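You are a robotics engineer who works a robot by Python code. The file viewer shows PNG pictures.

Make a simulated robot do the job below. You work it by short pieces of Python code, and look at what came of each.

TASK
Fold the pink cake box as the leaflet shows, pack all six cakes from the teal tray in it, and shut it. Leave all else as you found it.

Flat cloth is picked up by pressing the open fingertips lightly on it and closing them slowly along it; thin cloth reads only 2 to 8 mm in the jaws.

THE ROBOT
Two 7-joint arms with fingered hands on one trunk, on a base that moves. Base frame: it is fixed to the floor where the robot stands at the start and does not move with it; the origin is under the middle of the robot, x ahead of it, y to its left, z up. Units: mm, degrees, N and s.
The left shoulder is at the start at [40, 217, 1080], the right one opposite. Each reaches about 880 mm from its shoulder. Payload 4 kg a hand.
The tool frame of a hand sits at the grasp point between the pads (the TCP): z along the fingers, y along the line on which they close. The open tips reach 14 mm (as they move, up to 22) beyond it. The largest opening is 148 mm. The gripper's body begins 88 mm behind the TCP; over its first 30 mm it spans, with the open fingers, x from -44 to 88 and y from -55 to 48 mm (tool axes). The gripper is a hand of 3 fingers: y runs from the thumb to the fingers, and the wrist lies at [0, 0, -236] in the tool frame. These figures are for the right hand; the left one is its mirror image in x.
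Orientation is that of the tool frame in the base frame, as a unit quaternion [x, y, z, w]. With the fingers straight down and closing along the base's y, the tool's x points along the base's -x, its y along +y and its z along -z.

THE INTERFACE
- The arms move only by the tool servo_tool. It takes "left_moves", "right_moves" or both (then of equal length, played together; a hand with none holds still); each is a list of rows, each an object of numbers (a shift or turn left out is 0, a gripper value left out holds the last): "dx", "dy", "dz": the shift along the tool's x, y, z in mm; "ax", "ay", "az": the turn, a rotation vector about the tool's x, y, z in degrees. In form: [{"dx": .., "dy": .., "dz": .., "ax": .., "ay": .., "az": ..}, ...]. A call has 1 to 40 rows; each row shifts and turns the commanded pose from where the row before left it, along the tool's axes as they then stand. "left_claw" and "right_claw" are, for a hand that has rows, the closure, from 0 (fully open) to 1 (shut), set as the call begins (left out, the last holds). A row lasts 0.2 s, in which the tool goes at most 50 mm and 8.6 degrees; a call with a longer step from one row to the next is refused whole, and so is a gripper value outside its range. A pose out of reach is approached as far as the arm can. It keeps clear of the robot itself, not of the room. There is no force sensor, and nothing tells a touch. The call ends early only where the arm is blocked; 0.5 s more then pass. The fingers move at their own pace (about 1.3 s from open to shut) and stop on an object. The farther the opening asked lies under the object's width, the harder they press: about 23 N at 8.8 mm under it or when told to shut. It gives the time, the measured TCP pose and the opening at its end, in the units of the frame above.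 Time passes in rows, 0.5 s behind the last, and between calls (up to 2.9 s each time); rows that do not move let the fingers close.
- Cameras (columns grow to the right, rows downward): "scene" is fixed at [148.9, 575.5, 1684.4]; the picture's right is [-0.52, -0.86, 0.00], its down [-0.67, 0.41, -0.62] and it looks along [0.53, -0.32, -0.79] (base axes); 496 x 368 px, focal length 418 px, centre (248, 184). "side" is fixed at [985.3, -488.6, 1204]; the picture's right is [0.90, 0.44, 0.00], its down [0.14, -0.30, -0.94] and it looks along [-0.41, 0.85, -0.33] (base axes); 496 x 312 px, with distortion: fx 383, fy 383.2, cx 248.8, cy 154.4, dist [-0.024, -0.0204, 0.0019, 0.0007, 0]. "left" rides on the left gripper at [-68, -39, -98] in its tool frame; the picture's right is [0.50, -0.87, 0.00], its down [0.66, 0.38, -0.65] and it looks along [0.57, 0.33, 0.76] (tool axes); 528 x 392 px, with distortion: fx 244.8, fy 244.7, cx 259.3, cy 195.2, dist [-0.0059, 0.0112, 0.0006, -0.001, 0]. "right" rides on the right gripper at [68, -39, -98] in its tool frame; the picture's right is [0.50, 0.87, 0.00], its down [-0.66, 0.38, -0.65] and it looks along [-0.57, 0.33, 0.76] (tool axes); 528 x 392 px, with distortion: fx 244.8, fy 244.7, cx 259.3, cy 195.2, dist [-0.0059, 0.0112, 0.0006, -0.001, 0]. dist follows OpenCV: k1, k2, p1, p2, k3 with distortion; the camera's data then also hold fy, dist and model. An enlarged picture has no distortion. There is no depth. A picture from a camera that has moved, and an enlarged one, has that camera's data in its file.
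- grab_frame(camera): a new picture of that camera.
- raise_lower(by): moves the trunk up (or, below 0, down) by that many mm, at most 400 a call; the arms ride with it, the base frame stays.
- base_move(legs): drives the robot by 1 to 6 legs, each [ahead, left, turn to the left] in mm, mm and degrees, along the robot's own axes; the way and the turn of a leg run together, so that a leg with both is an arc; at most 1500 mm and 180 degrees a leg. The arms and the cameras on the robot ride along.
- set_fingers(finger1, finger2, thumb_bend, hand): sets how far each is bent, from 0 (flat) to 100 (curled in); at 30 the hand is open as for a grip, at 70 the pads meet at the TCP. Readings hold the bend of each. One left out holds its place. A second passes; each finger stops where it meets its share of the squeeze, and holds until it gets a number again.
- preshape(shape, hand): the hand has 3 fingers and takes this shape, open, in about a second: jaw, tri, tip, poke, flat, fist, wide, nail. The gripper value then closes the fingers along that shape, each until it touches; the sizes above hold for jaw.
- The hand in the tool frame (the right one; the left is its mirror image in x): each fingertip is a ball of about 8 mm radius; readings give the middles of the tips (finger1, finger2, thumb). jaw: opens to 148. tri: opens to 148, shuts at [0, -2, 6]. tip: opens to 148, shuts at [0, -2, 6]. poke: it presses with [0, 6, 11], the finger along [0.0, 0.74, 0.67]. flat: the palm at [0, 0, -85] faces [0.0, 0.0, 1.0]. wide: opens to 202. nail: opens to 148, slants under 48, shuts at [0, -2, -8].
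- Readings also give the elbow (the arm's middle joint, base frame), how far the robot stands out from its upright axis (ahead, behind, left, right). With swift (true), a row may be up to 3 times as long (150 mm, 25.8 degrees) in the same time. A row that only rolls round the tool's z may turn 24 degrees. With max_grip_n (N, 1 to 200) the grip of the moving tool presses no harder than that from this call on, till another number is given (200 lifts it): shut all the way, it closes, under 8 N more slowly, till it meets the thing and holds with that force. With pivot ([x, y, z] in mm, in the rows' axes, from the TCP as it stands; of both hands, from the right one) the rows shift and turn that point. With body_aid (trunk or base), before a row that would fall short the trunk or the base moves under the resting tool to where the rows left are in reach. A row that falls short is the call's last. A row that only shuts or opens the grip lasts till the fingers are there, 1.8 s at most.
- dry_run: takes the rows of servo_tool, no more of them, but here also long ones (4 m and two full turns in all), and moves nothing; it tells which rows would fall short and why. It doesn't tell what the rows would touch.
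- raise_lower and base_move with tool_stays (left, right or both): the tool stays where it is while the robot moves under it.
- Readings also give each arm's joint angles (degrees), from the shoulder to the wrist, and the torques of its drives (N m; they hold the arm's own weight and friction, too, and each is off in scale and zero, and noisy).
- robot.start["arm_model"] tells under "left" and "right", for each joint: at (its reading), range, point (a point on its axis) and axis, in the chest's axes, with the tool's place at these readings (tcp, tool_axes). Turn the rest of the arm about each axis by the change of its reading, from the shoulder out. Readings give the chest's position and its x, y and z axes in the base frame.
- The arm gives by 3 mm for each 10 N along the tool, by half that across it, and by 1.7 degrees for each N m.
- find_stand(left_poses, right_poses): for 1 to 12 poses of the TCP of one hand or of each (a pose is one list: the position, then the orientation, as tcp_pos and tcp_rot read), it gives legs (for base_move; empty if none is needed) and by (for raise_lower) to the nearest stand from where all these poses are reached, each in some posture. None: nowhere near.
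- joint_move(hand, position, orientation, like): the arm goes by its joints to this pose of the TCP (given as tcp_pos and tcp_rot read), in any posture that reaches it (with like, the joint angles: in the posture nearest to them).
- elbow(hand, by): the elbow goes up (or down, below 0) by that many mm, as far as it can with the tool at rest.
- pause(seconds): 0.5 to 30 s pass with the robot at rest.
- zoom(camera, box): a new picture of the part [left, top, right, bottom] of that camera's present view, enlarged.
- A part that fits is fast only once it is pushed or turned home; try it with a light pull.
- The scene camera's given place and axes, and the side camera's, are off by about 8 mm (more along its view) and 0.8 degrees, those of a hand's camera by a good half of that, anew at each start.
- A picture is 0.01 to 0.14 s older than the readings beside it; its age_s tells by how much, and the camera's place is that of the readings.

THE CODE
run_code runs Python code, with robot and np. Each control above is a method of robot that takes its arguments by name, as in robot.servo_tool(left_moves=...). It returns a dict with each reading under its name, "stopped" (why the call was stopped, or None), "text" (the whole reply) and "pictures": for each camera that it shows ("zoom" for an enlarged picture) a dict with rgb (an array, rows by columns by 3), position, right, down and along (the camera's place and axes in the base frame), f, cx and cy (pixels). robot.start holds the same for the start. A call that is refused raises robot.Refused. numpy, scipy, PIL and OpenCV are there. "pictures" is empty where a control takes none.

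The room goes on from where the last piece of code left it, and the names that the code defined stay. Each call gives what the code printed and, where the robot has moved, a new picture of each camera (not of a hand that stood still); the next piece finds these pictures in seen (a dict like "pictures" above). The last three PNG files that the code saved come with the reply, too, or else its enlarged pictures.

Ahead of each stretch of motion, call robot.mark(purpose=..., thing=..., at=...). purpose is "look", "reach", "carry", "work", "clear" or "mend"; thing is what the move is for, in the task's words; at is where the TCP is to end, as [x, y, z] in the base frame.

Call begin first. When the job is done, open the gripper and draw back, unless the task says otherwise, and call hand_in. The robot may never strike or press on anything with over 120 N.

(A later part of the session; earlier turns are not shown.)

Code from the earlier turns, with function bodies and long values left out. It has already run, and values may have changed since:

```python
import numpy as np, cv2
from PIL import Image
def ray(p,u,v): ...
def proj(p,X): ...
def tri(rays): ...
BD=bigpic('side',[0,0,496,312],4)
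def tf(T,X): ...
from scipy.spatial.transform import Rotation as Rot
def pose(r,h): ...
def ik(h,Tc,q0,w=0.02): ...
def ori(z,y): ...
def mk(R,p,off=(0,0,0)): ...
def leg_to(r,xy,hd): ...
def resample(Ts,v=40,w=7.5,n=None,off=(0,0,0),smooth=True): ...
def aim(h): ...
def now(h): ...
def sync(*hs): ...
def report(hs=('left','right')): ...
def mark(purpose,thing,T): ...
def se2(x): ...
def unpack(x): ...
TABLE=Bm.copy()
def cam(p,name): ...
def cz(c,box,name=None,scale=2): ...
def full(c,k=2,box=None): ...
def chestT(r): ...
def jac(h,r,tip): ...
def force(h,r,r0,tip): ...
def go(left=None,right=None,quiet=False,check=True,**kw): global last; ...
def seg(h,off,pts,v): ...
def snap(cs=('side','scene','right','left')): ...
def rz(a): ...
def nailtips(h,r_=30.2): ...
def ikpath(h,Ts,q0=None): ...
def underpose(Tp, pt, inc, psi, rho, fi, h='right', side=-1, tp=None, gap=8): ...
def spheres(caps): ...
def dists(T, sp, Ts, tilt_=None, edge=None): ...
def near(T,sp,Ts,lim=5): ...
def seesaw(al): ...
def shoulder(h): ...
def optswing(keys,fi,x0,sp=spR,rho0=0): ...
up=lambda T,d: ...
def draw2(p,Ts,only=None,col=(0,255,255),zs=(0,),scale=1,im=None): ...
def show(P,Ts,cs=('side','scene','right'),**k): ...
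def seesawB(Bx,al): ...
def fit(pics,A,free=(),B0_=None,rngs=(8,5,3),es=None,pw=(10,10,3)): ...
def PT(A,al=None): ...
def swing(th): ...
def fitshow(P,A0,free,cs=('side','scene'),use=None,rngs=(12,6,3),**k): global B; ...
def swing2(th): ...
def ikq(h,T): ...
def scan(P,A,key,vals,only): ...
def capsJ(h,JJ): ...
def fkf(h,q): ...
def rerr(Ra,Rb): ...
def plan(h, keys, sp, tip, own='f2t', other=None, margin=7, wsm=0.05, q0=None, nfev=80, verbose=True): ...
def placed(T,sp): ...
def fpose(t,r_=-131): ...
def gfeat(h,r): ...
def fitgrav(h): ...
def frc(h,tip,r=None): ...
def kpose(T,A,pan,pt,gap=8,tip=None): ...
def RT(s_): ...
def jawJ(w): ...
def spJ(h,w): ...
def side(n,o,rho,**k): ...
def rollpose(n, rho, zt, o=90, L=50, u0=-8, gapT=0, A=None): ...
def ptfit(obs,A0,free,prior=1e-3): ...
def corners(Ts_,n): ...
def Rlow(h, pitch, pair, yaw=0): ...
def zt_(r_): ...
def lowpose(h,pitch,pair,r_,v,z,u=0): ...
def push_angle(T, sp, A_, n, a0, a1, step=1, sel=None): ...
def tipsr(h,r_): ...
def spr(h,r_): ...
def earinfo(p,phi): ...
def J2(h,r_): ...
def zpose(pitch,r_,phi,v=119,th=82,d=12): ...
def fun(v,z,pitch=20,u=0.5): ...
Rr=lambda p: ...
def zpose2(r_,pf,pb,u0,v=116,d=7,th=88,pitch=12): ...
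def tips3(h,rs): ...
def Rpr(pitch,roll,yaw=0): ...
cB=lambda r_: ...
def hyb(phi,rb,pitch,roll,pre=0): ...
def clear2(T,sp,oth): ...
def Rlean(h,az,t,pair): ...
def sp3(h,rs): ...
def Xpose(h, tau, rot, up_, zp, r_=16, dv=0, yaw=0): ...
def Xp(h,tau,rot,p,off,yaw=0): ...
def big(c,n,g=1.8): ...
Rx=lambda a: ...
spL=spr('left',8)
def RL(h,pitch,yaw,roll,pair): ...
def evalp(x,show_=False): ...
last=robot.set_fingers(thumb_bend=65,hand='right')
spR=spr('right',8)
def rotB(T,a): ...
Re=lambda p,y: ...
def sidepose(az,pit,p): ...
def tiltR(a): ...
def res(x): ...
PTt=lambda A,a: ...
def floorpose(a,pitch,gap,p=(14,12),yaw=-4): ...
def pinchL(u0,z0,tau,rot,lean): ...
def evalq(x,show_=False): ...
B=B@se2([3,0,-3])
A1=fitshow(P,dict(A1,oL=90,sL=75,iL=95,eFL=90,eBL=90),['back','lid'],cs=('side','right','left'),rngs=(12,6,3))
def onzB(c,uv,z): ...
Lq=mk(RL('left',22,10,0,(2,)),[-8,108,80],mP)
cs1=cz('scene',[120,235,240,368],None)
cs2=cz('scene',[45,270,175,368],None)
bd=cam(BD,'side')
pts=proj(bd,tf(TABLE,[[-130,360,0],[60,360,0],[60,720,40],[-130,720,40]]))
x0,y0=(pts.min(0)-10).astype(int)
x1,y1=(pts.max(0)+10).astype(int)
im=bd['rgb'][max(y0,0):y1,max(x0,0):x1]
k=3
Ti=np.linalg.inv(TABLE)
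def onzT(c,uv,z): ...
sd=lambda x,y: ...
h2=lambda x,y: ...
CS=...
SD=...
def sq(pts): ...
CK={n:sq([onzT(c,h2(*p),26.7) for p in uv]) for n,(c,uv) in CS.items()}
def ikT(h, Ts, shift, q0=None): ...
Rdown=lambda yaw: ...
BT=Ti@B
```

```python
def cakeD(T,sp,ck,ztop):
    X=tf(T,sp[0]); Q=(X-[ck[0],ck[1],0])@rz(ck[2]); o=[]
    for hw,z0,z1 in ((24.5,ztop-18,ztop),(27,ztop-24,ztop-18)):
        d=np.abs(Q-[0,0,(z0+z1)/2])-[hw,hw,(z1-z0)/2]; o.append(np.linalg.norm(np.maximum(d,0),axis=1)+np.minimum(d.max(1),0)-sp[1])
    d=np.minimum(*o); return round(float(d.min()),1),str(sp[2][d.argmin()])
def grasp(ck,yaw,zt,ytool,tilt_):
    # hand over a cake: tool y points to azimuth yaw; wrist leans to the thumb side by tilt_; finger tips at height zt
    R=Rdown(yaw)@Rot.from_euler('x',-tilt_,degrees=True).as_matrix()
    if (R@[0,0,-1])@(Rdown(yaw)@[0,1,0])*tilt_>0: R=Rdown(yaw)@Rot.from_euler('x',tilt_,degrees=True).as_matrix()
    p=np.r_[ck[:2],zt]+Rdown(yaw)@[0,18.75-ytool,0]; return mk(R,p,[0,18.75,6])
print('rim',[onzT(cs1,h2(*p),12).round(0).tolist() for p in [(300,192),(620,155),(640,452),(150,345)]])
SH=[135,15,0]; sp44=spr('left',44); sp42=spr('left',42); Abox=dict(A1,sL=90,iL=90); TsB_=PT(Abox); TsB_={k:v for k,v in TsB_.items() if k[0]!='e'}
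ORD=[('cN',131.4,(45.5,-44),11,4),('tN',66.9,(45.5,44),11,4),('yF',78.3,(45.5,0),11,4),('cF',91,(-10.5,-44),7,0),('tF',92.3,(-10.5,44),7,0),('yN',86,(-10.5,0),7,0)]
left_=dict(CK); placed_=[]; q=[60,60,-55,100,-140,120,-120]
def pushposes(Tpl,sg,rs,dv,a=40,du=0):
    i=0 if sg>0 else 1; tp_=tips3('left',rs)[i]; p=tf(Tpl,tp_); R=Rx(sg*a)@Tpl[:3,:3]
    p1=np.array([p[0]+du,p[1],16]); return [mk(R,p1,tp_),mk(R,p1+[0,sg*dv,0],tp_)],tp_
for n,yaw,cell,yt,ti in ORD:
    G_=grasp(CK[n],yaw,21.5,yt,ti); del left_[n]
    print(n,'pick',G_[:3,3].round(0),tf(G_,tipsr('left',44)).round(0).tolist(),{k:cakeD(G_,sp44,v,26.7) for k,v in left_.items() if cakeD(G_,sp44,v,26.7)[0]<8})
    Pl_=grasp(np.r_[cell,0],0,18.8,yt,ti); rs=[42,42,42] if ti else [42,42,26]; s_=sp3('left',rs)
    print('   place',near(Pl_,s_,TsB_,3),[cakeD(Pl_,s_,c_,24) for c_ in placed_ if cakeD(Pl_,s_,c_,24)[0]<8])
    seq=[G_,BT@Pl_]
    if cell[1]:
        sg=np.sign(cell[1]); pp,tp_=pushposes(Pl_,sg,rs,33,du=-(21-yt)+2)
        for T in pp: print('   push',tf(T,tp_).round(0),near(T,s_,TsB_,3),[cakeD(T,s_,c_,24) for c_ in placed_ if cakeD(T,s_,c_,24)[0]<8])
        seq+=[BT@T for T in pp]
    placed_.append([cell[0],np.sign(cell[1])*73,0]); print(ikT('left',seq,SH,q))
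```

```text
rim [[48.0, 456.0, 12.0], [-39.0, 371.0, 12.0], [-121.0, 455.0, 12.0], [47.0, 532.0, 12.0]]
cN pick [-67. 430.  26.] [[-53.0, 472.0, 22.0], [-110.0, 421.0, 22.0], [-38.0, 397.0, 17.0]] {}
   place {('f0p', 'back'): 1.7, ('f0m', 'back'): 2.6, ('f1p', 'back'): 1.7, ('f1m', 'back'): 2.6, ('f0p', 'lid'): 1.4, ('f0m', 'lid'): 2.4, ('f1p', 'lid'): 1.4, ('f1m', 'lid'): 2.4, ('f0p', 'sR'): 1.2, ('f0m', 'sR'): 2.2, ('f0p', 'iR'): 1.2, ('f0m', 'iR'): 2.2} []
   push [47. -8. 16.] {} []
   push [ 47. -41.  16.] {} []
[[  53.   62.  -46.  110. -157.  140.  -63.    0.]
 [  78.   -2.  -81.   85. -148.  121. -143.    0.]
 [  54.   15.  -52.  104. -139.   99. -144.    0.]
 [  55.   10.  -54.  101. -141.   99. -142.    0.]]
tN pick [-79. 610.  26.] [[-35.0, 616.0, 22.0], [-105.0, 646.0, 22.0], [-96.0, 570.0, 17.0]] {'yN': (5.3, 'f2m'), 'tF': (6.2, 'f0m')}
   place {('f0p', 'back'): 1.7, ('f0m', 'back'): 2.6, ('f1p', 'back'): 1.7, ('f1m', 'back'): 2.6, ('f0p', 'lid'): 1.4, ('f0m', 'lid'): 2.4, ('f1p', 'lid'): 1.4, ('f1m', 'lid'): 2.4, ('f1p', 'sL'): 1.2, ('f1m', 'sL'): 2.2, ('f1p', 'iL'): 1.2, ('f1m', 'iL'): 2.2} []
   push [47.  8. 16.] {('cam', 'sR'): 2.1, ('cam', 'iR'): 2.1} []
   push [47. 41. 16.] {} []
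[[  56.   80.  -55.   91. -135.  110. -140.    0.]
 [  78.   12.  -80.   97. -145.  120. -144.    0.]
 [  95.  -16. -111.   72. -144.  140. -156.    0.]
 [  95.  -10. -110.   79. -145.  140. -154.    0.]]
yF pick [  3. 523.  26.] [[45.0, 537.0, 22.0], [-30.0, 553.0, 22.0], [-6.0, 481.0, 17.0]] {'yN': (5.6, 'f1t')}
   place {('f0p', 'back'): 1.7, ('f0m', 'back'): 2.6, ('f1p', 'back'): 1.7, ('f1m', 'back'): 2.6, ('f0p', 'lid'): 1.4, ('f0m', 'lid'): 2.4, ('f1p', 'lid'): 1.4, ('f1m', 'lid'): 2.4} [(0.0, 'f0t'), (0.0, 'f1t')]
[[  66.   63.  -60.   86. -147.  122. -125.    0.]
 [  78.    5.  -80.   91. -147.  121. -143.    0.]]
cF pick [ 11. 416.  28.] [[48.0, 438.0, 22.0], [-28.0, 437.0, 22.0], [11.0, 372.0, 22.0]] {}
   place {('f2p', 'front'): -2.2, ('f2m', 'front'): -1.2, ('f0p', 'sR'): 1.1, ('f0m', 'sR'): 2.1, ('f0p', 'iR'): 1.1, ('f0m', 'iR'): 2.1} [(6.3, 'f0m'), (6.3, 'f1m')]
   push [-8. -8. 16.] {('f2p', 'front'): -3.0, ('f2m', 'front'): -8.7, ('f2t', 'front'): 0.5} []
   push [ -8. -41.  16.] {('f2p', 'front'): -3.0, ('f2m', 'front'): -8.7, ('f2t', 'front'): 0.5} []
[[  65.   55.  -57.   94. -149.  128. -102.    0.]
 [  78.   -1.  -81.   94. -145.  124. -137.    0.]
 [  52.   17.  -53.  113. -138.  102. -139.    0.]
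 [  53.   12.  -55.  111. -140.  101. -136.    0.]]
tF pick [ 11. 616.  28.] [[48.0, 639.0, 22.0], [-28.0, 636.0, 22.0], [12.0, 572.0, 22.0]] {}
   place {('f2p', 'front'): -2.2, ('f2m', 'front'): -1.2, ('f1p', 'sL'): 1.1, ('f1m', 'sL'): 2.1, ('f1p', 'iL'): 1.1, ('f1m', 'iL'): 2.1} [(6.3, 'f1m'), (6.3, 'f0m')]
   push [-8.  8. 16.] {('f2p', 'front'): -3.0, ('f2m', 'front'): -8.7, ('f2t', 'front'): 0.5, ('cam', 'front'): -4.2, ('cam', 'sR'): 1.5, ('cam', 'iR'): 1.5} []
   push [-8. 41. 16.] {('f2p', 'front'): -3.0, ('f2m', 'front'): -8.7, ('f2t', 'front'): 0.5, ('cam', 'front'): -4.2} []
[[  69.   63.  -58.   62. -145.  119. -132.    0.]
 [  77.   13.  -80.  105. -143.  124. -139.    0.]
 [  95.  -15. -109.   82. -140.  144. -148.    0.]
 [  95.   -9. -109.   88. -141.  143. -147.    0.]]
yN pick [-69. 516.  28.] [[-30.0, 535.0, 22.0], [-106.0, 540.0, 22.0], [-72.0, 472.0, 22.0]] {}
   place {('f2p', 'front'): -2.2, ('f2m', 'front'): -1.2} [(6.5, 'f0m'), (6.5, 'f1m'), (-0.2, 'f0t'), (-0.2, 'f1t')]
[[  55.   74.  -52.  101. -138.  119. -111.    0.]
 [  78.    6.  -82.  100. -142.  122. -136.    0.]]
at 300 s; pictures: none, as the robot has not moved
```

```python
TB=np.linalg.inv(B)@TABLE
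G0=grasp(CK['cN'],131.4,21.5,11,4); shv=np.array(SH,float)
L0=aim('left'); K=[L0,up(Lq,[0,4,16]),mk(RL('left',48,4,0,(2,)),[-6,120,138]),TB@mk(Rdown(-115),[-110,255,150]),TB@mk(Rdown(-175),[-170,365,135]),TB@up(G0,-shv+[0,0,75])]
pl=resample(K,v=[14,35,40,40,40],w=8.2)
R0=aim('right'); KR=[R0,up(R0,[5,0,16]),mk(RL('right',62,0,0,(2,)),[2,-12,108]),mk(RL('right',50,0,0,(2,)),[-30,-150,150]),TB@mk(RL('right',36,-10,0,(2,)),[-115,-300,150])]
pr=[R0]*4+resample(KR,v=[8,26,40,40],w=8)
TsA=PT(Abox)
for i,T in enumerate(pl):
    Tr_=pr[min(i,len(pr)-1)]; print(i,T[:3,3].round(0),near(T,sp44 if i>3 else spL,TsA,5),Tr_[:3,3].round(0),near(Tr_,spR,TsA,5),clear2(T,sp44,placed(Tr_,spR))[0])
print(ikpath('left',pl[::3]+[pl[-1]])); print(ikpath('right',pr[::4]+[pr[-1]]))
```

```text
0 [ 3. 43. 70.] {('cam', 'front'): 3.2, ('f2p', 'eFL'): -8.1, ('cam', 'eFL'): 3.8, ('f2p', 'eBL'): 3.5, ('f2p', 'oL'): -10.0, ('cam', 'oL'): 1.0, ('f2p', 'sL'): -5.8, ('cam', 'sL'): 2.5, ('f2p', 'iL'): -10.6} [ 7. 13.  6.] {('f0t', 'base'): -6.1, ('f1t', 'base'): -6.1, ('f2m', 'base'): -6.3, ('f2t', 'base'): -9.2, ('cam', 'front'): 2.9, ('f0t', 'table'): -3.1, ('f1t', 'table'): -3.1, ('f2m', 'table'): -3.3, ('f2t', 'table'): -8.2} 6.5
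1 [ 3. 43. 86.] {('f2p', 'oL'): -4.9, ('f2p', 'sL'): -7.4, ('f2p', 'iL'): -7.4} [ 7. 13.  6.] {('f0t', 'base'): -6.1, ('f1t', 'base'): -6.1, ('f2m', 'base'): -6.3, ('f2t', 'base'): -9.2, ('cam', 'front'): 2.9, ('f0t', 'table'): -3.1, ('f1t', 'table'): -3.1, ('f2m', 'table'): -3.3, ('f2t', 'table'): -8.2} 13.4
2 [  3.  45. 100.] {('f2p', 'sL'): 4.8, ('f2p', 'iL'): 4.8} [ 7. 13.  6.] {('f0t', 'base'): -6.1, ('f1t', 'base'): -6.1, ('f2m', 'base'): -6.3, ('f2t', 'base'): -9.2, ('cam', 'front'): 2.9, ('f0t', 'table'): -3.1, ('f1t', 'table'): -3.1, ('f2m', 'table'): -3.3, ('f2t', 'table'): -8.2} 17.5
3 [  3.  47. 111.] {} [ 7. 13.  6.] {('f0t', 'base'): -6.1, ('f1t', 'base'): -6.1, ('f2m', 'base'): -6.3, ('f2t', 'base'): -9.2, ('cam', 'front'): 2.9, ('f0t', 'table'): -3.1, ('f1t', 'table'): -3.1, ('f2m', 'table'): -3.3, ('f2t', 'table'): -8.2} 23.6
4 [  2.  62. 122.] {} [ 7. 13.  6.] {('f0t', 'base'): -6.1, ('f1t', 'base'): -6.1, ('f2m', 'base'): -6.3, ('f2t', 'base'): -9.2, ('cam', 'front'): 2.9, ('f0t', 'table'): -3.1, ('f1t', 'table'): -3.1, ('f2m', 'table'): -3.3, ('f2t', 'table'): -8.2} 39.2
5 [ -1.  88. 131.] {} [10. 13. 10.] {('f0t', 'base'): -1.3, ('f1t', 'base'): -1.3, ('f2m', 'base'): -1.4, ('f2t', 'base'): -6.3, ('f0t', 'table'): 1.7, ('f1t', 'table'): 1.7, ('f2m', 'table'): 1.6, ('f2t', 'table'): -3.3} 64.2
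6 [ -5. 116. 137.] {} [12. 13. 20.] {('f2t', 'base'): 3.4} 89.2
7 [-12. 140. 141.] {} [11. 11. 38.] {} 109.6
8 [-24. 166. 144.] {} [ 8.  5. 66.] {} 127.1
9 [-40. 192. 146.] {} [ 5. -5. 94.] {} 151.4
10 [-57. 218. 148.] {} [  0. -17. 113.] {} 181.0
11 [-73. 241. 150.] {} [ -9. -47. 129.] {} 226.8
12 [-86. 261. 150.] {} [-19. -89. 142.] {} 281.3
13 [-98. 279. 150.] {} [ -28. -133.  149.] {} 337.8
14 [-108.  296.  148.] {} [ -32. -172.  150.] {} 390.4
15 [-119.  311.  147.] {} [ -35. -211.  150.] {} 442.9
16 [-129.  326.  145.] {} [ -37. -251.  150.] {} 496.3
17 [-138.  339.  142.] {} [ -37. -291.  150.] {} 550.7
18 [-147.  351.  139.] {} [ -37. -291.  150.] {} 566.0
19 [-154.  362.  136.] {} [ -37. -291.  150.] {} 581.3
20 [-161.  371.  133.] {} [ -37. -291.  150.] {} 596.5
21 [-168.  380.  129.] {} [ -37. -291.  150.] {} 612.0
22 [-174.  388.  125.] {} [ -37. -291.  150.] {} 627.8
23 [-180.  396.  119.] {} [ -37. -291.  150.] {} 643.5
24 [-185.  402.  114.] {} [ -37. -291.  150.] {} 642.9
25 [-190.  408.  108.] {} [ -37. -291.  150.] {} 641.8
26 [-193.  412.  101.] {} [ -37. -291.  150.] {} 640.4
[[  53.   26.  -46.   78.  -94.   73.  101.    0.]
 [  57.   27.  -46.   81.  -94.   76.  105.    0.]
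 [  76.   32.  -61.   77. -103.   96.  102.    0.]
 [  90.   37.  -75.   82. -111.  110.   87.    0.]
 [ 101.   42.  -90.   95. -121.  119.   79.    0.]
 [ 104.   51.  -94.  101. -119.  117.   52.    0.]
 [ 107.   58.  -98.  105. -118.  115.   25.    0.]
 [ 109.   62. -102.  107. -117.  114.   -2.    0.]
 [ 111.   65. -107.  108. -118.  113.  -28.    0.]
 [ 112.   67. -110.  109. -119.  111.  -44.    0.]]
[[  82.   23.  -90.   77. -104.   76.  126.    0.]
 [  82.   23.  -90.   77. -104.   76.  126.    0.]
 [  87.   25.  -88.   79. -101.   80.  124.    0.]
 [  89.   43.  -81.   92.  -93.   83.  118.    0.]
 [  80.   66.  -74.   89.  -75.   85.   92.    0.]
 [  78.   69.  -73.   84.  -71.   88.   83.    0.]]
at 300 s; pictures: none, as the robot has not moved
```

```python
mark('clear','cake box',pl[5])
go(left=pl[:6],right=pr[:6],quiet=True)
robot.mark(purpose='reach',thing='first cake on the teal tray',at=[round(float(x),1) for x in (TABLE@up(G0,[0,0,75]))[:3,3]])
go(left=pl[5:],right=pr[5:],left_claw=0.513)
xy=tf(TABLE,[-614+135,27+15,0])[:2]; leg=leg_to(last,xy,21.3); print(leg)
last=robot.base_move(legs=[leg]); sync('left','right'); print(last['stopped'],last['robot x, y, heading'],tf(Ti,np.r_[last['robot x, y, heading'][:2],0])[:2].round(0))
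print((Ti@pose(last,'left'))[:3,3].round(1),(Ti@pose(last,'right'))[:3,3].round(1))
P=snap(('side','scene','left'))
A1=fitshow(P,Abox,['front','back','lid'],cs=('side','scene'),use=('side','scene'),rngs=(8,5,3))
Image.fromarray(P['left']['rgb']).save('c.png')
```

```text
t 307.4
left tcp [-192.6  410.   100.9] off aim [ 0.9 -2.1 -0.3] [ 0.1  0.  -0.1] w 70.1 bend [51.0, 51.0, 51.0]
   tips [[-183.1, 453.1, 96.3], [-235.3, 397.1, 96.2], [-160.4, 379.7, 92.3]] q [112.2, 66.9, -109.6, 111.1, -118.8, 112.0, -42.9] 
   tq [10.75, -4.82, 6.95, -1.22, -0.08, 0.04, -0.08] tool tips [[-38.0, 22.1, 6.3], [38.6, 21.9, 6.2], [0.1, -44.8, 5.4]]
right tcp [ -38.5 -287.1  150.5] off aim [-1.1  3.7  0.5] [0.2 0.  0.1] w 0.0 bend [71.0, 70.0, 70.0]
   tips [[-39.6, -278.3, 152.4], [-29.5, -280.3, 149.7], [-38.0, -284.1, 144.8]] q [76.2, 70.1, -70.7, 86.0, -70.8, 87.6, 84.2] 
   tq [13.45, 3.37, 6.67, -0.14, 0.87, 0.13, -0.12] tool tips [[1.7, 6.6, 5.9], [-8.5, 3.7, 6.5], [-0.3, -2.9, 5.8]]
[135.07106414311963, 14.269278254423241, 0.0]
None [267.8, -34.4, 21.1] [-475.   37.]
[-56.3 426.  102. ] [  22.8 -282.4  149.6]
box on table [-49.1 -12.7] -6.34 [(16, 0.19), (86, 0.29)] {'back': 90.3, 'lid': -0.4, 'front': 87.6, 'eFR': 90, 'eBR': 90, 'eFL': 90, 'eBL': 90, 'oR': 90, 'sR': 90, 'iR': 90, 'oL': 90, 'sL': 90, 'iL': 90}
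at 309 s; pictures: scene, right, left, side, a.png, b.png, c.png
```

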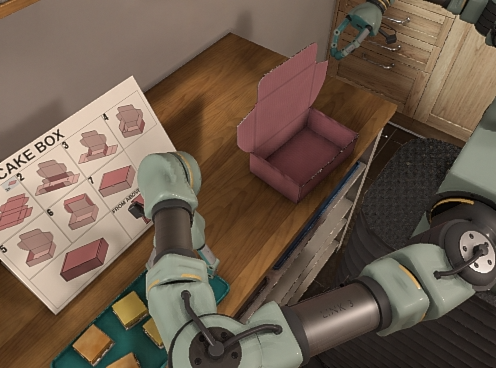

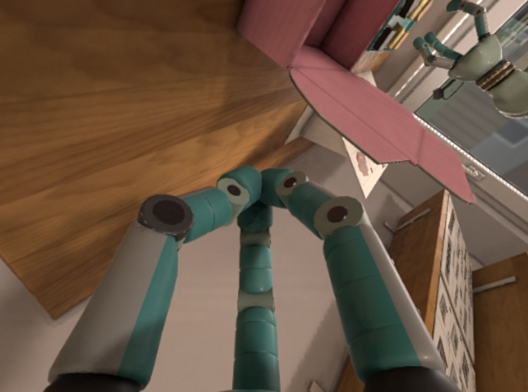

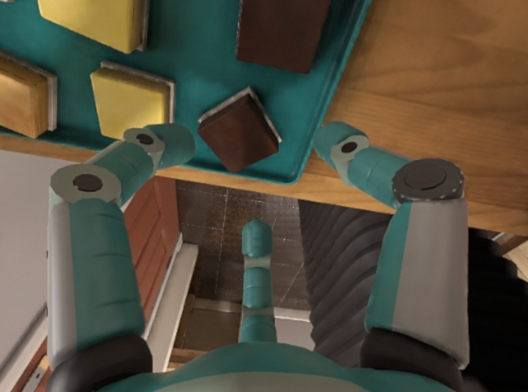

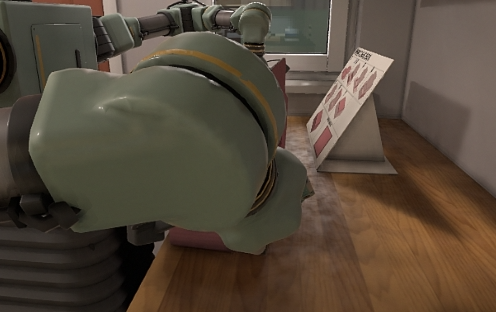

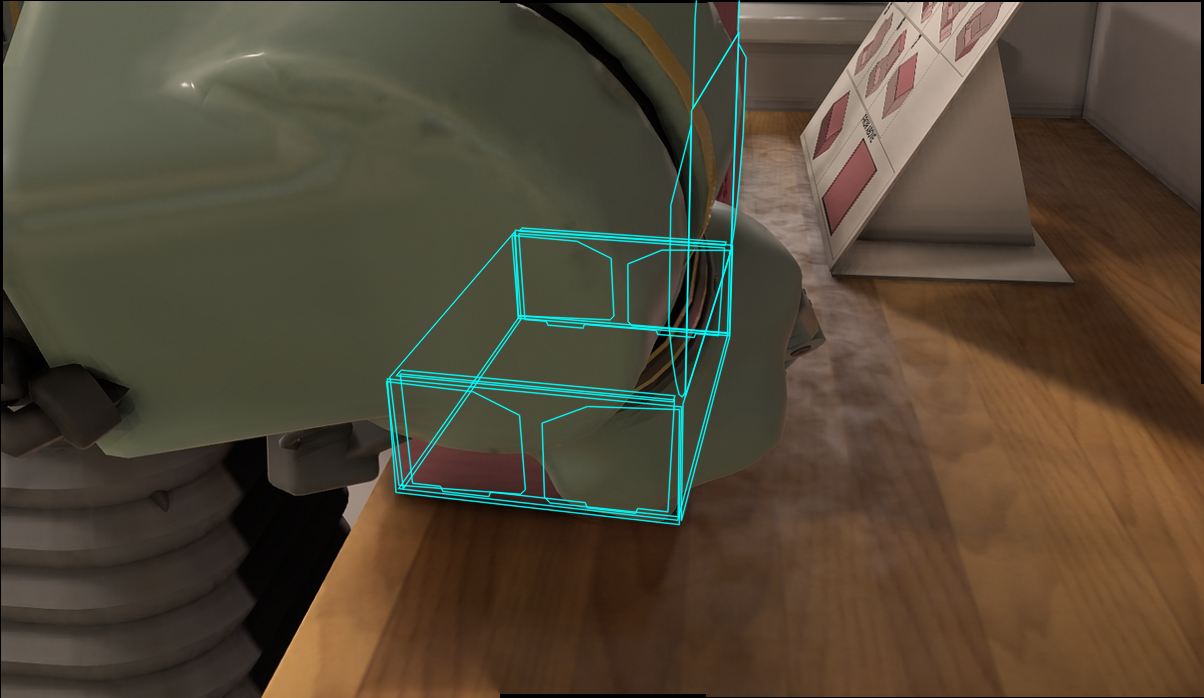

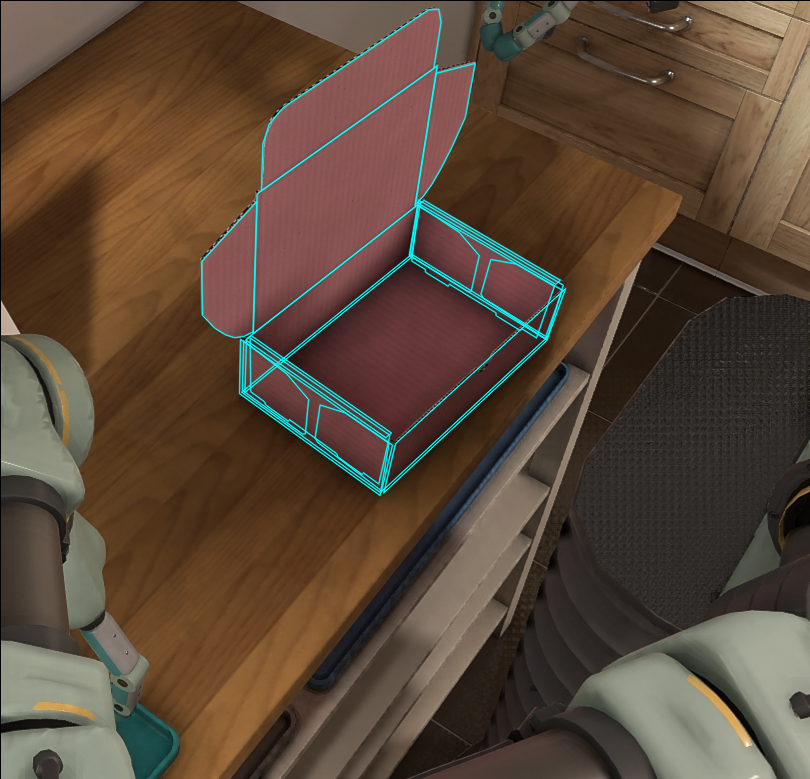

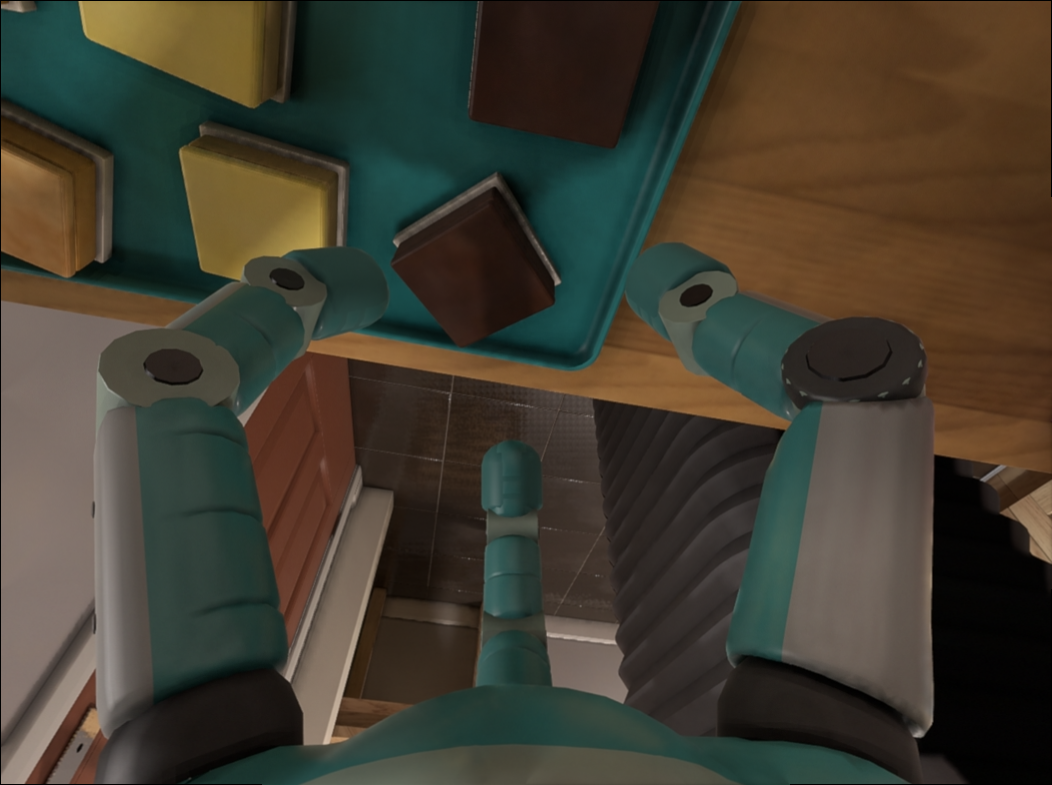

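```python
import inspect
BT=Ti@B; TB=np.linalg.inv(B)@TABLE
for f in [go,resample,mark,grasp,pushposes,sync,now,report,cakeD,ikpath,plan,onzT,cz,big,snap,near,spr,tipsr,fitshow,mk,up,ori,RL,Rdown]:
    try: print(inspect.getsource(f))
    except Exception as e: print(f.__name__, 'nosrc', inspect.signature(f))
print(ORD,CK); print(G0); print(BT)
```

```text
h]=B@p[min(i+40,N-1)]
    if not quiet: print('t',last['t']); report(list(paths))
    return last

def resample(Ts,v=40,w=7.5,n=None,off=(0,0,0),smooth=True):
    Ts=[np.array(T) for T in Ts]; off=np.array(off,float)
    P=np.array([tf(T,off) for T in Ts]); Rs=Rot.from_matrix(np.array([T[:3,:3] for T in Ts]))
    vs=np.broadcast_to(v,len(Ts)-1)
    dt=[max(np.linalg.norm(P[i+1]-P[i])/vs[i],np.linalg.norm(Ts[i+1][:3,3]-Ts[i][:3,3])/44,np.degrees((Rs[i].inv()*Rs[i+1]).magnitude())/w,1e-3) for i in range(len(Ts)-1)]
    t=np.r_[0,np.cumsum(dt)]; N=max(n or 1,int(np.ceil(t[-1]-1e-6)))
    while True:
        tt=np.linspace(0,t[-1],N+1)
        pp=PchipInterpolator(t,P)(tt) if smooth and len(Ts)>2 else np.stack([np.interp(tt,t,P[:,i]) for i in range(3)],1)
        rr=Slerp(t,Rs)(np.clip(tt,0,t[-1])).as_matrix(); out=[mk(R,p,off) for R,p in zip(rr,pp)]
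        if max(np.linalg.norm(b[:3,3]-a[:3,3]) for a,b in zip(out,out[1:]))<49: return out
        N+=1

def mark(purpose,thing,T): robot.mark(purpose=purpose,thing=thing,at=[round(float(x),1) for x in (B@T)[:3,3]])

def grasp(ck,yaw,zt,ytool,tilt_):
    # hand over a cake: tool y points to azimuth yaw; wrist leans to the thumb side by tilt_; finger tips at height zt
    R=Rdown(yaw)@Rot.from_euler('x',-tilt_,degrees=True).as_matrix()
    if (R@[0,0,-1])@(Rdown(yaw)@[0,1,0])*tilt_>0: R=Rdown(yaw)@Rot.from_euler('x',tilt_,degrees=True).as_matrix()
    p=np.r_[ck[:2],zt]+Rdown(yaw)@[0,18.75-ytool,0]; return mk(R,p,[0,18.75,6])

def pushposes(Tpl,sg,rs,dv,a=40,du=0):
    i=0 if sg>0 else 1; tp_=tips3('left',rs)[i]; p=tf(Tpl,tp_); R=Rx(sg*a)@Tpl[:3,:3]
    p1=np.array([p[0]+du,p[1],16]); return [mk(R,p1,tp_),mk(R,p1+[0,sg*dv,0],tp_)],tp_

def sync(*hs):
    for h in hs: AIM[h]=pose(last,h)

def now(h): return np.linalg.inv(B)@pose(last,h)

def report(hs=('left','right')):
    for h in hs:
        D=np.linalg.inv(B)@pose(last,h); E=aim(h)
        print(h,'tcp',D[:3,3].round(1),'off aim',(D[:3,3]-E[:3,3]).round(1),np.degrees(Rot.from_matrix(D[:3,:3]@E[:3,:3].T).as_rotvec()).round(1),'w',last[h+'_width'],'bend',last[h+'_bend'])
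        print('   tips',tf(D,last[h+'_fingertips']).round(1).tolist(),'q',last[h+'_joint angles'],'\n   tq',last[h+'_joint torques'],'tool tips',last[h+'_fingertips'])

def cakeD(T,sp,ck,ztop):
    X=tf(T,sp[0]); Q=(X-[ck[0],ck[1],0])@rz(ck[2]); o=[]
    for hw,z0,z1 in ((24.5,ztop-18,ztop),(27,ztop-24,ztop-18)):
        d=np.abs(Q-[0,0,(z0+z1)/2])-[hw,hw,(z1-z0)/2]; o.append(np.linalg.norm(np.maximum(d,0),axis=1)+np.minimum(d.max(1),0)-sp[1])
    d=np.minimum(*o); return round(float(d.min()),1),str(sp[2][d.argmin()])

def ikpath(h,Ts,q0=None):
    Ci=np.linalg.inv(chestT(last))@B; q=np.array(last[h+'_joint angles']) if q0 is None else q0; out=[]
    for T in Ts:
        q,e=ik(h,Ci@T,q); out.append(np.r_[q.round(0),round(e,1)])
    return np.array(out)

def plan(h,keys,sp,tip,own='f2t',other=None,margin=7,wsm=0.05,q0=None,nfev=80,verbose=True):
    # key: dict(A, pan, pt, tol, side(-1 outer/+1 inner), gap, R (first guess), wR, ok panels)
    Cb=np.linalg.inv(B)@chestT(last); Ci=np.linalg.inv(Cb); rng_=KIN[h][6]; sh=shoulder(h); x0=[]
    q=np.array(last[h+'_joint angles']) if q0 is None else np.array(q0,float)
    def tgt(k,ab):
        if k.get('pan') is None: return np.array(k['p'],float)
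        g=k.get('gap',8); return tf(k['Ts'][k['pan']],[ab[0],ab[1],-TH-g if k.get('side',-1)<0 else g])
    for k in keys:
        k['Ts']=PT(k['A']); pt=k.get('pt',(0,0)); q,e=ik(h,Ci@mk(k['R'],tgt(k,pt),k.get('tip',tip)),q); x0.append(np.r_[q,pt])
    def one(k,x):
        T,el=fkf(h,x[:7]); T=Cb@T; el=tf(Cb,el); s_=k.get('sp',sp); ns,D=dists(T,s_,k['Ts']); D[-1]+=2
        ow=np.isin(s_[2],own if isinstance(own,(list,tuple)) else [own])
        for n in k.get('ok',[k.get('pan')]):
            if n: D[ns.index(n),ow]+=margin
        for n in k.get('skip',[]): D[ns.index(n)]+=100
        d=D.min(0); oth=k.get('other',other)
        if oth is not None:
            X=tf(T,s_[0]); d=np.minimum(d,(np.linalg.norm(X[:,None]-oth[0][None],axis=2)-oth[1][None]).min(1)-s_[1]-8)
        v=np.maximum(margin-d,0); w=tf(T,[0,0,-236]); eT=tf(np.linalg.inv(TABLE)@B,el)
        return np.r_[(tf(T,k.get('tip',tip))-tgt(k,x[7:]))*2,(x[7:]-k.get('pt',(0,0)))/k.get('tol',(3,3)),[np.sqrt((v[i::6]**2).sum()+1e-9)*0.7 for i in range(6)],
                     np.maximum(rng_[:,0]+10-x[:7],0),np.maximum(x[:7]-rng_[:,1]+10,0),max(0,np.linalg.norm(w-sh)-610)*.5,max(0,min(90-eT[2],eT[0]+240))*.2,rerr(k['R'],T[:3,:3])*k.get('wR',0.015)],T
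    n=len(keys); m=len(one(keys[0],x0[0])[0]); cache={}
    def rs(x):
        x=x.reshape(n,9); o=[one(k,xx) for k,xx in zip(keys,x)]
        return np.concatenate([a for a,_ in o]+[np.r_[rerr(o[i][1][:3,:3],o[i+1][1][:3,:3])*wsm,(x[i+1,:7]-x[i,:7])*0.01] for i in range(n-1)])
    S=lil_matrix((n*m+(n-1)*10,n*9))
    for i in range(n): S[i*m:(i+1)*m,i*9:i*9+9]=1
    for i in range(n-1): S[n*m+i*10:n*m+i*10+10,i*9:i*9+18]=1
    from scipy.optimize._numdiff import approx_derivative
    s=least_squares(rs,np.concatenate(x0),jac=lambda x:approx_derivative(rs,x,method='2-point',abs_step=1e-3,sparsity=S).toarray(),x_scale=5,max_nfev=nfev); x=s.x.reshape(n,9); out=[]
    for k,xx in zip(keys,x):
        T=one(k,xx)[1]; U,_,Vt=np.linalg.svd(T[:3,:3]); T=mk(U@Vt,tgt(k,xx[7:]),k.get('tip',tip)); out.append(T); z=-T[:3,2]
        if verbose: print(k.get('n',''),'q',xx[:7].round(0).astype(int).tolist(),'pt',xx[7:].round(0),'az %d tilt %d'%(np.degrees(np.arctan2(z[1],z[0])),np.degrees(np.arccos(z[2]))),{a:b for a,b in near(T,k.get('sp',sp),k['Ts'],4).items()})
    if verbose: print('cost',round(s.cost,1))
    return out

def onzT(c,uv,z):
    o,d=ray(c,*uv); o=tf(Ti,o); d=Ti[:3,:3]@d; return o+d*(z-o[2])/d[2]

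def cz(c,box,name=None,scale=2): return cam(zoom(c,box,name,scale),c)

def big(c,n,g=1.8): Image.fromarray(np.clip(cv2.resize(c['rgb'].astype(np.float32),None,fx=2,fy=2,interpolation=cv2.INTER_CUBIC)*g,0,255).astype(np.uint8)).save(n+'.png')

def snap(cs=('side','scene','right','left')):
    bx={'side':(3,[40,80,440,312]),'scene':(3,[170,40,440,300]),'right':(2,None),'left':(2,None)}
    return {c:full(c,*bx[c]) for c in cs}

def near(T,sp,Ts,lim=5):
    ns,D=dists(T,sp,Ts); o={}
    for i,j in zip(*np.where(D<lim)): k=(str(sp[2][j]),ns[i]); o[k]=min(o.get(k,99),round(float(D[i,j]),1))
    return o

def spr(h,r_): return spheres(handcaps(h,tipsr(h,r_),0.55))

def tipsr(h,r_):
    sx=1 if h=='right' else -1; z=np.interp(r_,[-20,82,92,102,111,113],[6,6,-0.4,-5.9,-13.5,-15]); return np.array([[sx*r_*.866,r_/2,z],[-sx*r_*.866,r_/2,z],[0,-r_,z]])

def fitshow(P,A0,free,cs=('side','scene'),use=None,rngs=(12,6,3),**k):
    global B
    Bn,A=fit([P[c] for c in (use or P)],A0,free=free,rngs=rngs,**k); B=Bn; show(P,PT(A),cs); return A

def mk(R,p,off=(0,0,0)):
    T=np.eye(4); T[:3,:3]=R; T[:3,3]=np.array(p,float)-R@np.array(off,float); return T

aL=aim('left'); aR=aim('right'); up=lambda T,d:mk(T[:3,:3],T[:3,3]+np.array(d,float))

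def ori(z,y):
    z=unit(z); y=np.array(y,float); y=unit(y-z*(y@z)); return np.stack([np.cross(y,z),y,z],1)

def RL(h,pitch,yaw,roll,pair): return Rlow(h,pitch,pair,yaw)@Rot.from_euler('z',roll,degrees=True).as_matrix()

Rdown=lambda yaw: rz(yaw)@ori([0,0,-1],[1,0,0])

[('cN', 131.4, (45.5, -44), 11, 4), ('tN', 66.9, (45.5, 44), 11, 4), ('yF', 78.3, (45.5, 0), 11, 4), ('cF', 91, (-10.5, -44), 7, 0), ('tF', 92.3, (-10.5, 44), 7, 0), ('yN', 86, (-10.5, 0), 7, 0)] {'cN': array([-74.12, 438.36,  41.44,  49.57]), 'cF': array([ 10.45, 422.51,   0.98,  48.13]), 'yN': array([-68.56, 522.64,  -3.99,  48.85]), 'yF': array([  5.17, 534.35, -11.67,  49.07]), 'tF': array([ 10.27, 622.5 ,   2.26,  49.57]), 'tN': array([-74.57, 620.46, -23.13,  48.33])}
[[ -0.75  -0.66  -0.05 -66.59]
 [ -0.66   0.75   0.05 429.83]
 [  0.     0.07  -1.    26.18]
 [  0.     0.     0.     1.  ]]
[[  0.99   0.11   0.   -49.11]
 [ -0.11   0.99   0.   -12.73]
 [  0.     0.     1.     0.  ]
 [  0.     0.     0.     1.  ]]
at 309 s; pictures: none, as the robot has not moved
```

```python
P=snap(('scene','side','left'))
big(P['left'],'l',1.0) if False else None
Image.fromarray(P['left']['rgb']).save('l.png'); Image.fromarray(P['scene']['rgb']).save('s.png')
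r=robot.grab_frame(camera='scene'); Image.fromarray(cv2.resize(r['pictures']['scene']['rgb'],None,fx=2,fy=2,interpolation=cv2.INTER_CUBIC)).save('s0.png')
report()
```

```text
left tcp [-55.6 435.2 102. ] off aim [0. 0. 0.] [0. 0. 0.] w 70.1 bend [51.0, 51.0, 51.0]
   tips [[-46.4, 478.4, 97.3], [-98.1, 421.9, 97.4], [-23.1, 405.1, 93.4]] q [112.3, 66.8, -109.7, 110.8, -118.8, 112.1, -43.2] 
   tq [11.7, -4.07, 6.58, -0.55, -0.17, 0.22, 0.05] tool tips [[-38.0, 22.1, 6.3], [38.6, 21.9, 6.2], [0.1, -44.8, 5.4]]
right tcp [ 101.2 -260.1  149.6] off aim [0. 0. 0.] [0. 0. 0.] w 0.0 bend [71.0, 70.0, 70.0]
   tips [[100.1, -251.4, 151.5], [110.2, -253.3, 148.8], [101.7, -257.1, 143.9]] q [76.2, 70.1, -70.7, 86.0, -70.8, 87.6, 84.2] 
   tq [13.83, 4.17, 6.92, -0.14, 0.95, 0.02, -0.09] tool tips [[1.7, 6.6, 5.9], [-8.5, 3.7, 6.5], [-0.3, -2.9, 5.8]]
at 309 s; pictures: l.png, s.png, s0.png
```

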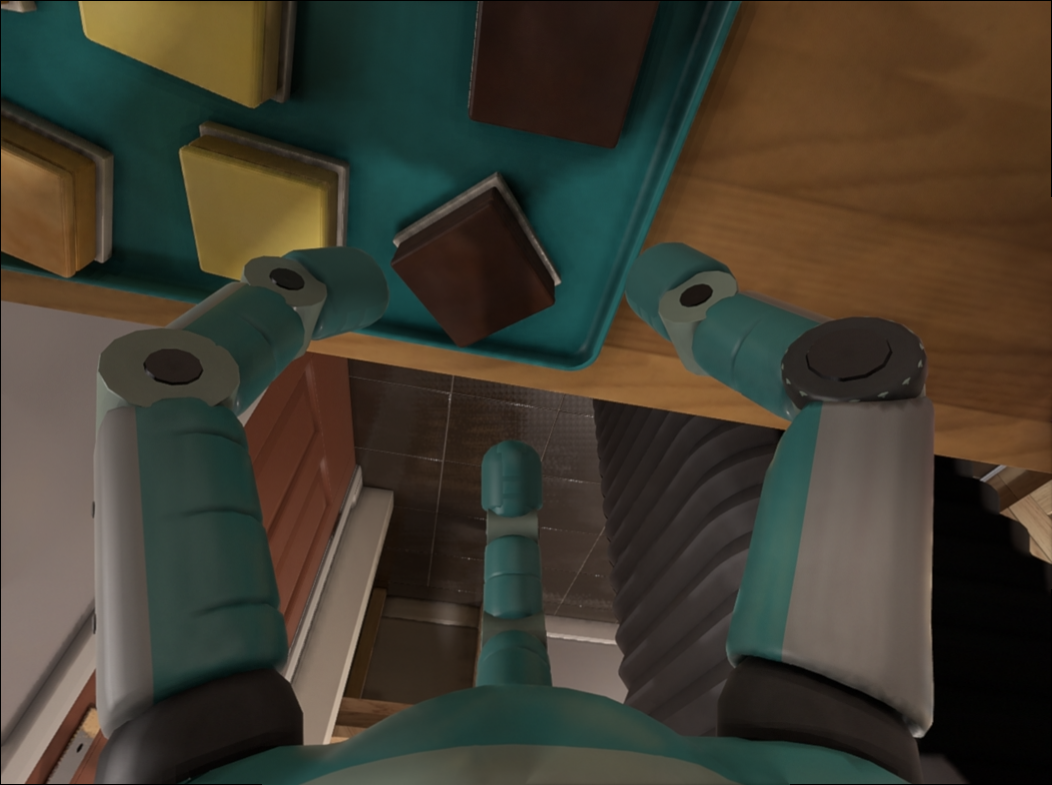

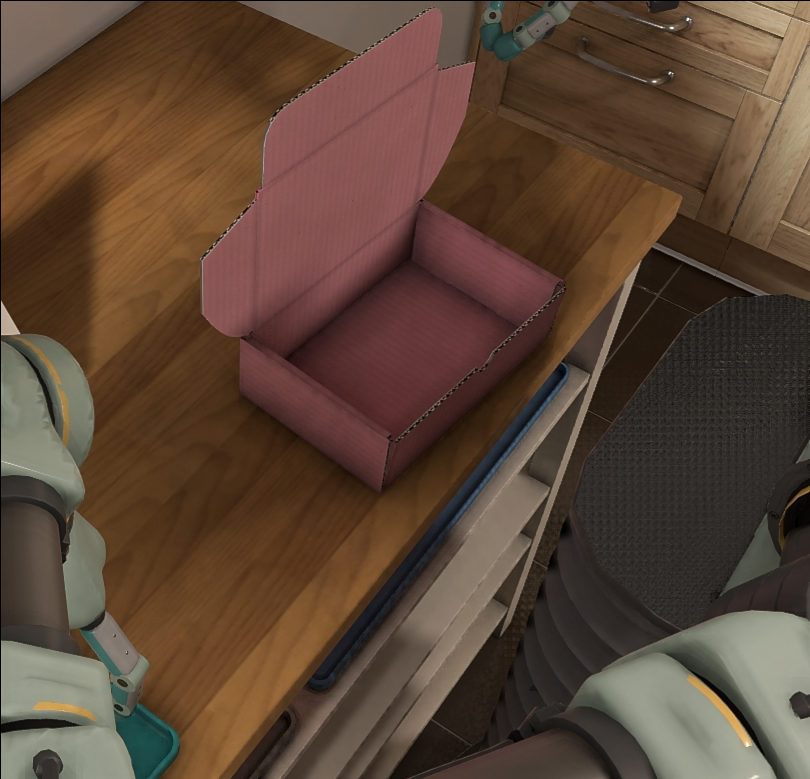

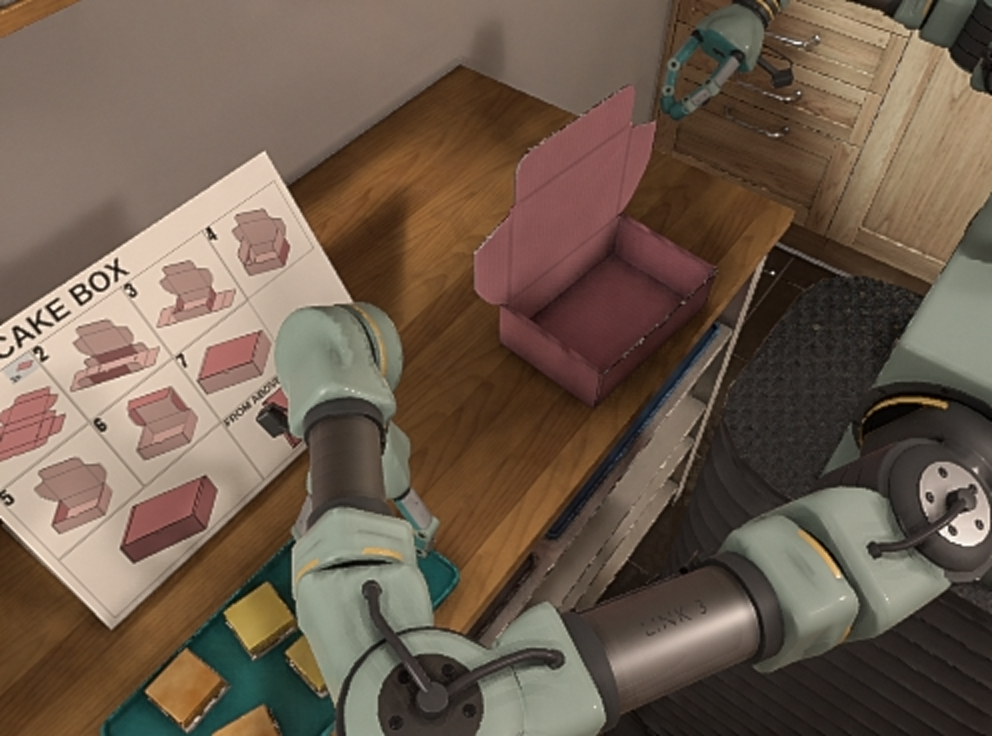

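```python
c=P['left']
pts=np.array([onzT(c,uv,26.7) for uv in [(495,188),(556,292),(463,347),(391,262)]]); print(pts.round(1),pts.mean(0).round(1),[np.linalg.norm(pts[i]-pts[i-1]).round(1) for i in range(4)])
for i in range(4):
    d=pts[i]-pts[i-1]; print(np.degrees(np.arctan2(d[1],d[0]))%90)
print(onzT(c,(615,148),26.7),onzT(c,(470,120),26.7))
import re
print(tf(G0,tips3('left',(44,44,44))).round(1) if True else '')
```

```text
[[ -39.2  439.2   26.7]
 [ -75.7  408.6   26.7]
 [-112.4  442.9   26.7]
 [ -75.9  475.3   26.7]] [-75.8 441.5  26.7] [np.float64(51.5), np.float64(47.7), np.float64(50.2), np.float64(48.9)]
45.474746194860614
39.956477814911494
46.930854135990955
41.62428829535271
[-18.58 402.44  26.7 ] [-19.39 450.31  26.7 ]
[[ -52.8  471.8   21.7]
 [-110.   421.4   21.7]
 [ -37.8  397.2   17.1]]
at 309 s; pictures: none, as the robot has not moved
```

```python
CK['cN'][:3]=[-75,440,42.5]
G0=grasp(CK['cN'],132.5,21.5,11,4); Gb=TB@G0
mark('reach','first chocolate cake',Gb)
go(left=resample([aim('left'),up(Gb,[0,0,40]),up(Gb,[0,0,19])],v=[30,18]))
c=full('left',2,None); Image.fromarray(c['rgb']).save('l.png')
print(tf(BT@now('left'),last['left_fingertips']).round(1))
```

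```text
t 310.5
left tcp [-69.6 439.5  45.8] off aim [-2.5 -0.1  0.6] [-0.4 -0.1  0. ] w 70.1 bend [51.0, 51.0, 51.0]
   tips [[-61.6, 482.9, 40.8], [-111.8, 425.1, 41.2], [-36.3, 410.2, 37.6]] q [104.5, 69.4, -109.8, 113.1, -120.6, 104.0, -37.4] 
   tq [9.88, -2.8, 6.97, 0.12, -0.14, -0.02, 0.03] tool tips [[-38.0, 22.1, 6.3], [38.6, 21.9, 6.2], [0.1, -44.8, 5.4]]
[[ -57.   474.    40.8]
 [-113.3  422.1   41.2]
 [ -39.9  399.    37.6]]
at 310 s; pictures: scene, left, side, l.png
```

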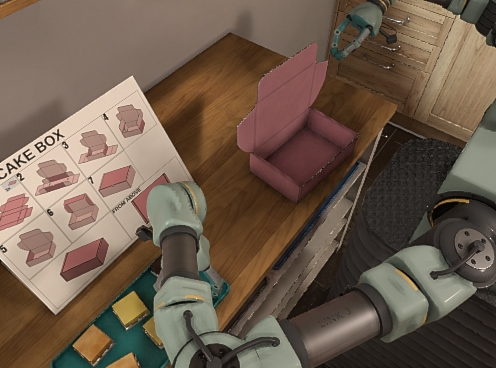

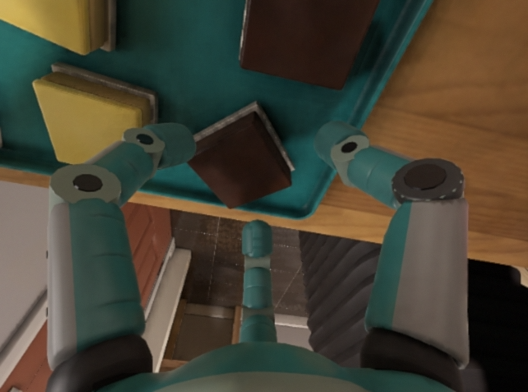

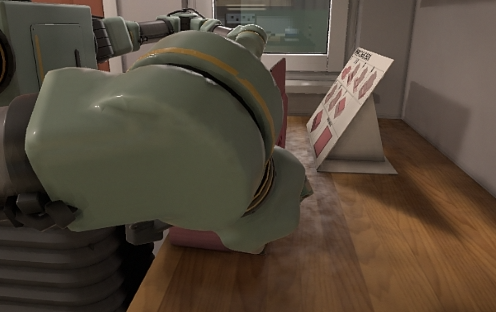

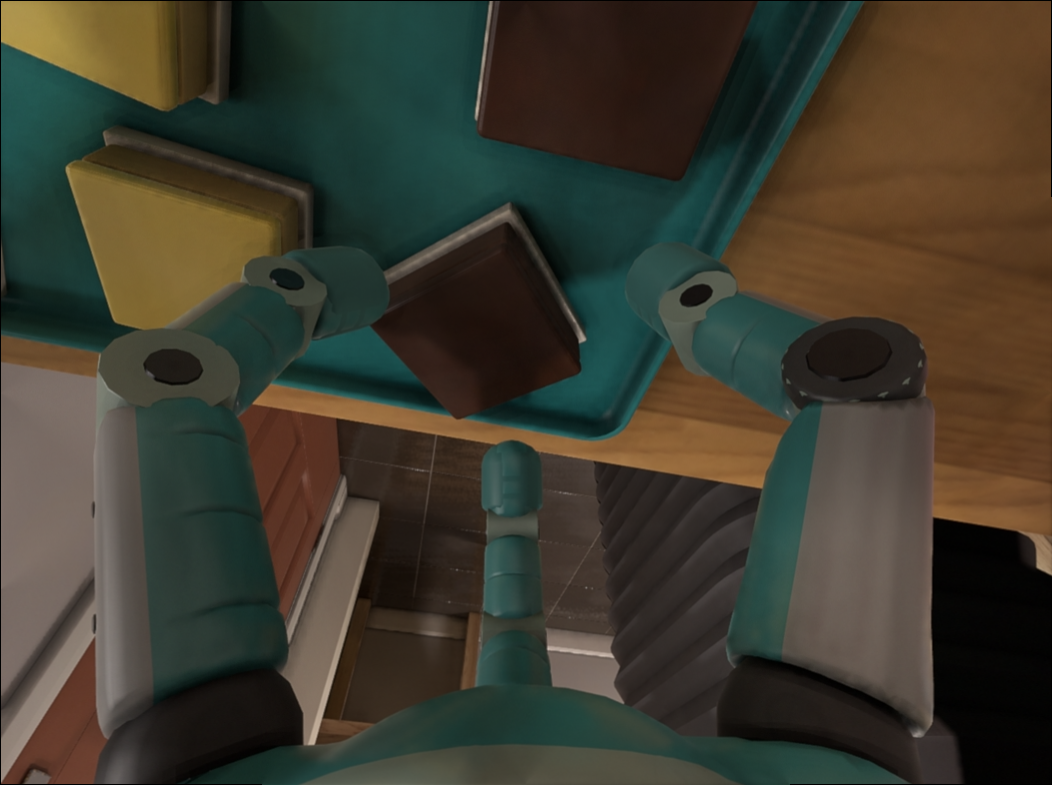

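```python
pts=np.array([onzT(c,uv,26.7) for uv in [(508,224),(582,371),(459,419),(371,324)]]); print(pts.round(1),sq(pts).round(1))
Tn=BT@now('left'); 
print('tips px',proj(c,tf(B@now('left'),last['left_fingertips'])))
ck=sq(pts); Tt=up(Tn,[0,0,-19]); print(tf(np.linalg.inv(Tt),pts).round(1)); print(cakeD(Tt,spr('left',44),ck,26.7))
```

```text
[[ -36.4  440.1   26.7]
 [ -78.8  407.8   26.7]
 [-110.6  443.2   26.7]
 [ -75.9  474.    26.7]] [-75.4 441.3  42.5  49.9]
tips px [[356.93 296.56]
 [514.11 465.72]
 [664.33 291.28]]
[[-30.2 -16.4  -1.1]
 [ 22.9 -11.6  -0.5]
 [ 22.4  35.9   2.5]
 [-24.   35.2   2.3]]
(3.4, 'f0t')
at 310 s; pictures: none, as the robot has not moved
```

```python
Gb2=Gb@mk(np.eye(3),[-1.5,0,0]); Gb2=up(Gb2,[0,0,-0.5])
go(left=resample([aim('left'),Gb2],v=14),quiet=True)
mark('carry','first chocolate cake',Gb2)
go(left=[Gb2,Gb2],left_claw=0.86,max_grip_n=5)
c=full('left',2,None); Image.fromarray(c['rgb']).save('l.png')
print(tf(BT@now('left'),last['left_fingertips']).round(1)); print(last['text'][:600])
```

```text
t 312.7
left tcp [-69.6 441.   26.9] off aim [-3.4  0.2  1.2] [-0.3 -0.   0. ] w 46.6 bend [56.0, 56.0, 60.0]
   tips [[-60.1, 473.8, 22.0], [-101.6, 427.8, 21.9], [-51.9, 425.6, 21.9]] q [101.6, 69.4, -109.9, 112.7, -121.2, 100.9, -36.0] 
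   tq [10.8, -2.53, 6.86, -0.02, -0.13, 0.09, -0.06] tool tips [[-31.0, 14.1, 5.7], [31.0, 15.1, 6.1], [-0.1, -23.7, 3.5]]
[[ -56.5  464.8   22. ]
 [-102.9  423.7   21.9]
 [ -53.7  416.    21.9]]
t: 312.7
left_tcp_pos: [502.8, 481.0, 891.1]
left_tcp_rot: [-0.527, 0.849, 0.027, -0.019]
left_width: 46.6
left_shape: jaw
left_bend: [56.0, 56.0, 60.0]
left_fingertips: [[-31.0, 14.1, 5.7], [31.0, 15.1, 6.1], [-0.1, -23.7, 3.5]]
left_joint angles: [101.6, 69.4, -109.9, 112.7, -121.2, 100.9, -36.0]
left_joint torques: [10.8, -2.53, 6.86, -0.02, -0.13, 0.09, -0.06]
left_elbow: [248.3, 545.7, 1175.5]
right_tcp_pos: [847.3, -153.5, 1014.2]
right_tcp_rot: [-0.085, 0.886, 0.453, -0.043]
right_width: 0.0
right_shape: jaw
right_bend: [71.0, 70.0, 70.0]
right_fingertips: [[1.7, 6.6, 5.9], [-8.5, 3.7,
at 313 s; pictures: scene, left, side, l.png
```

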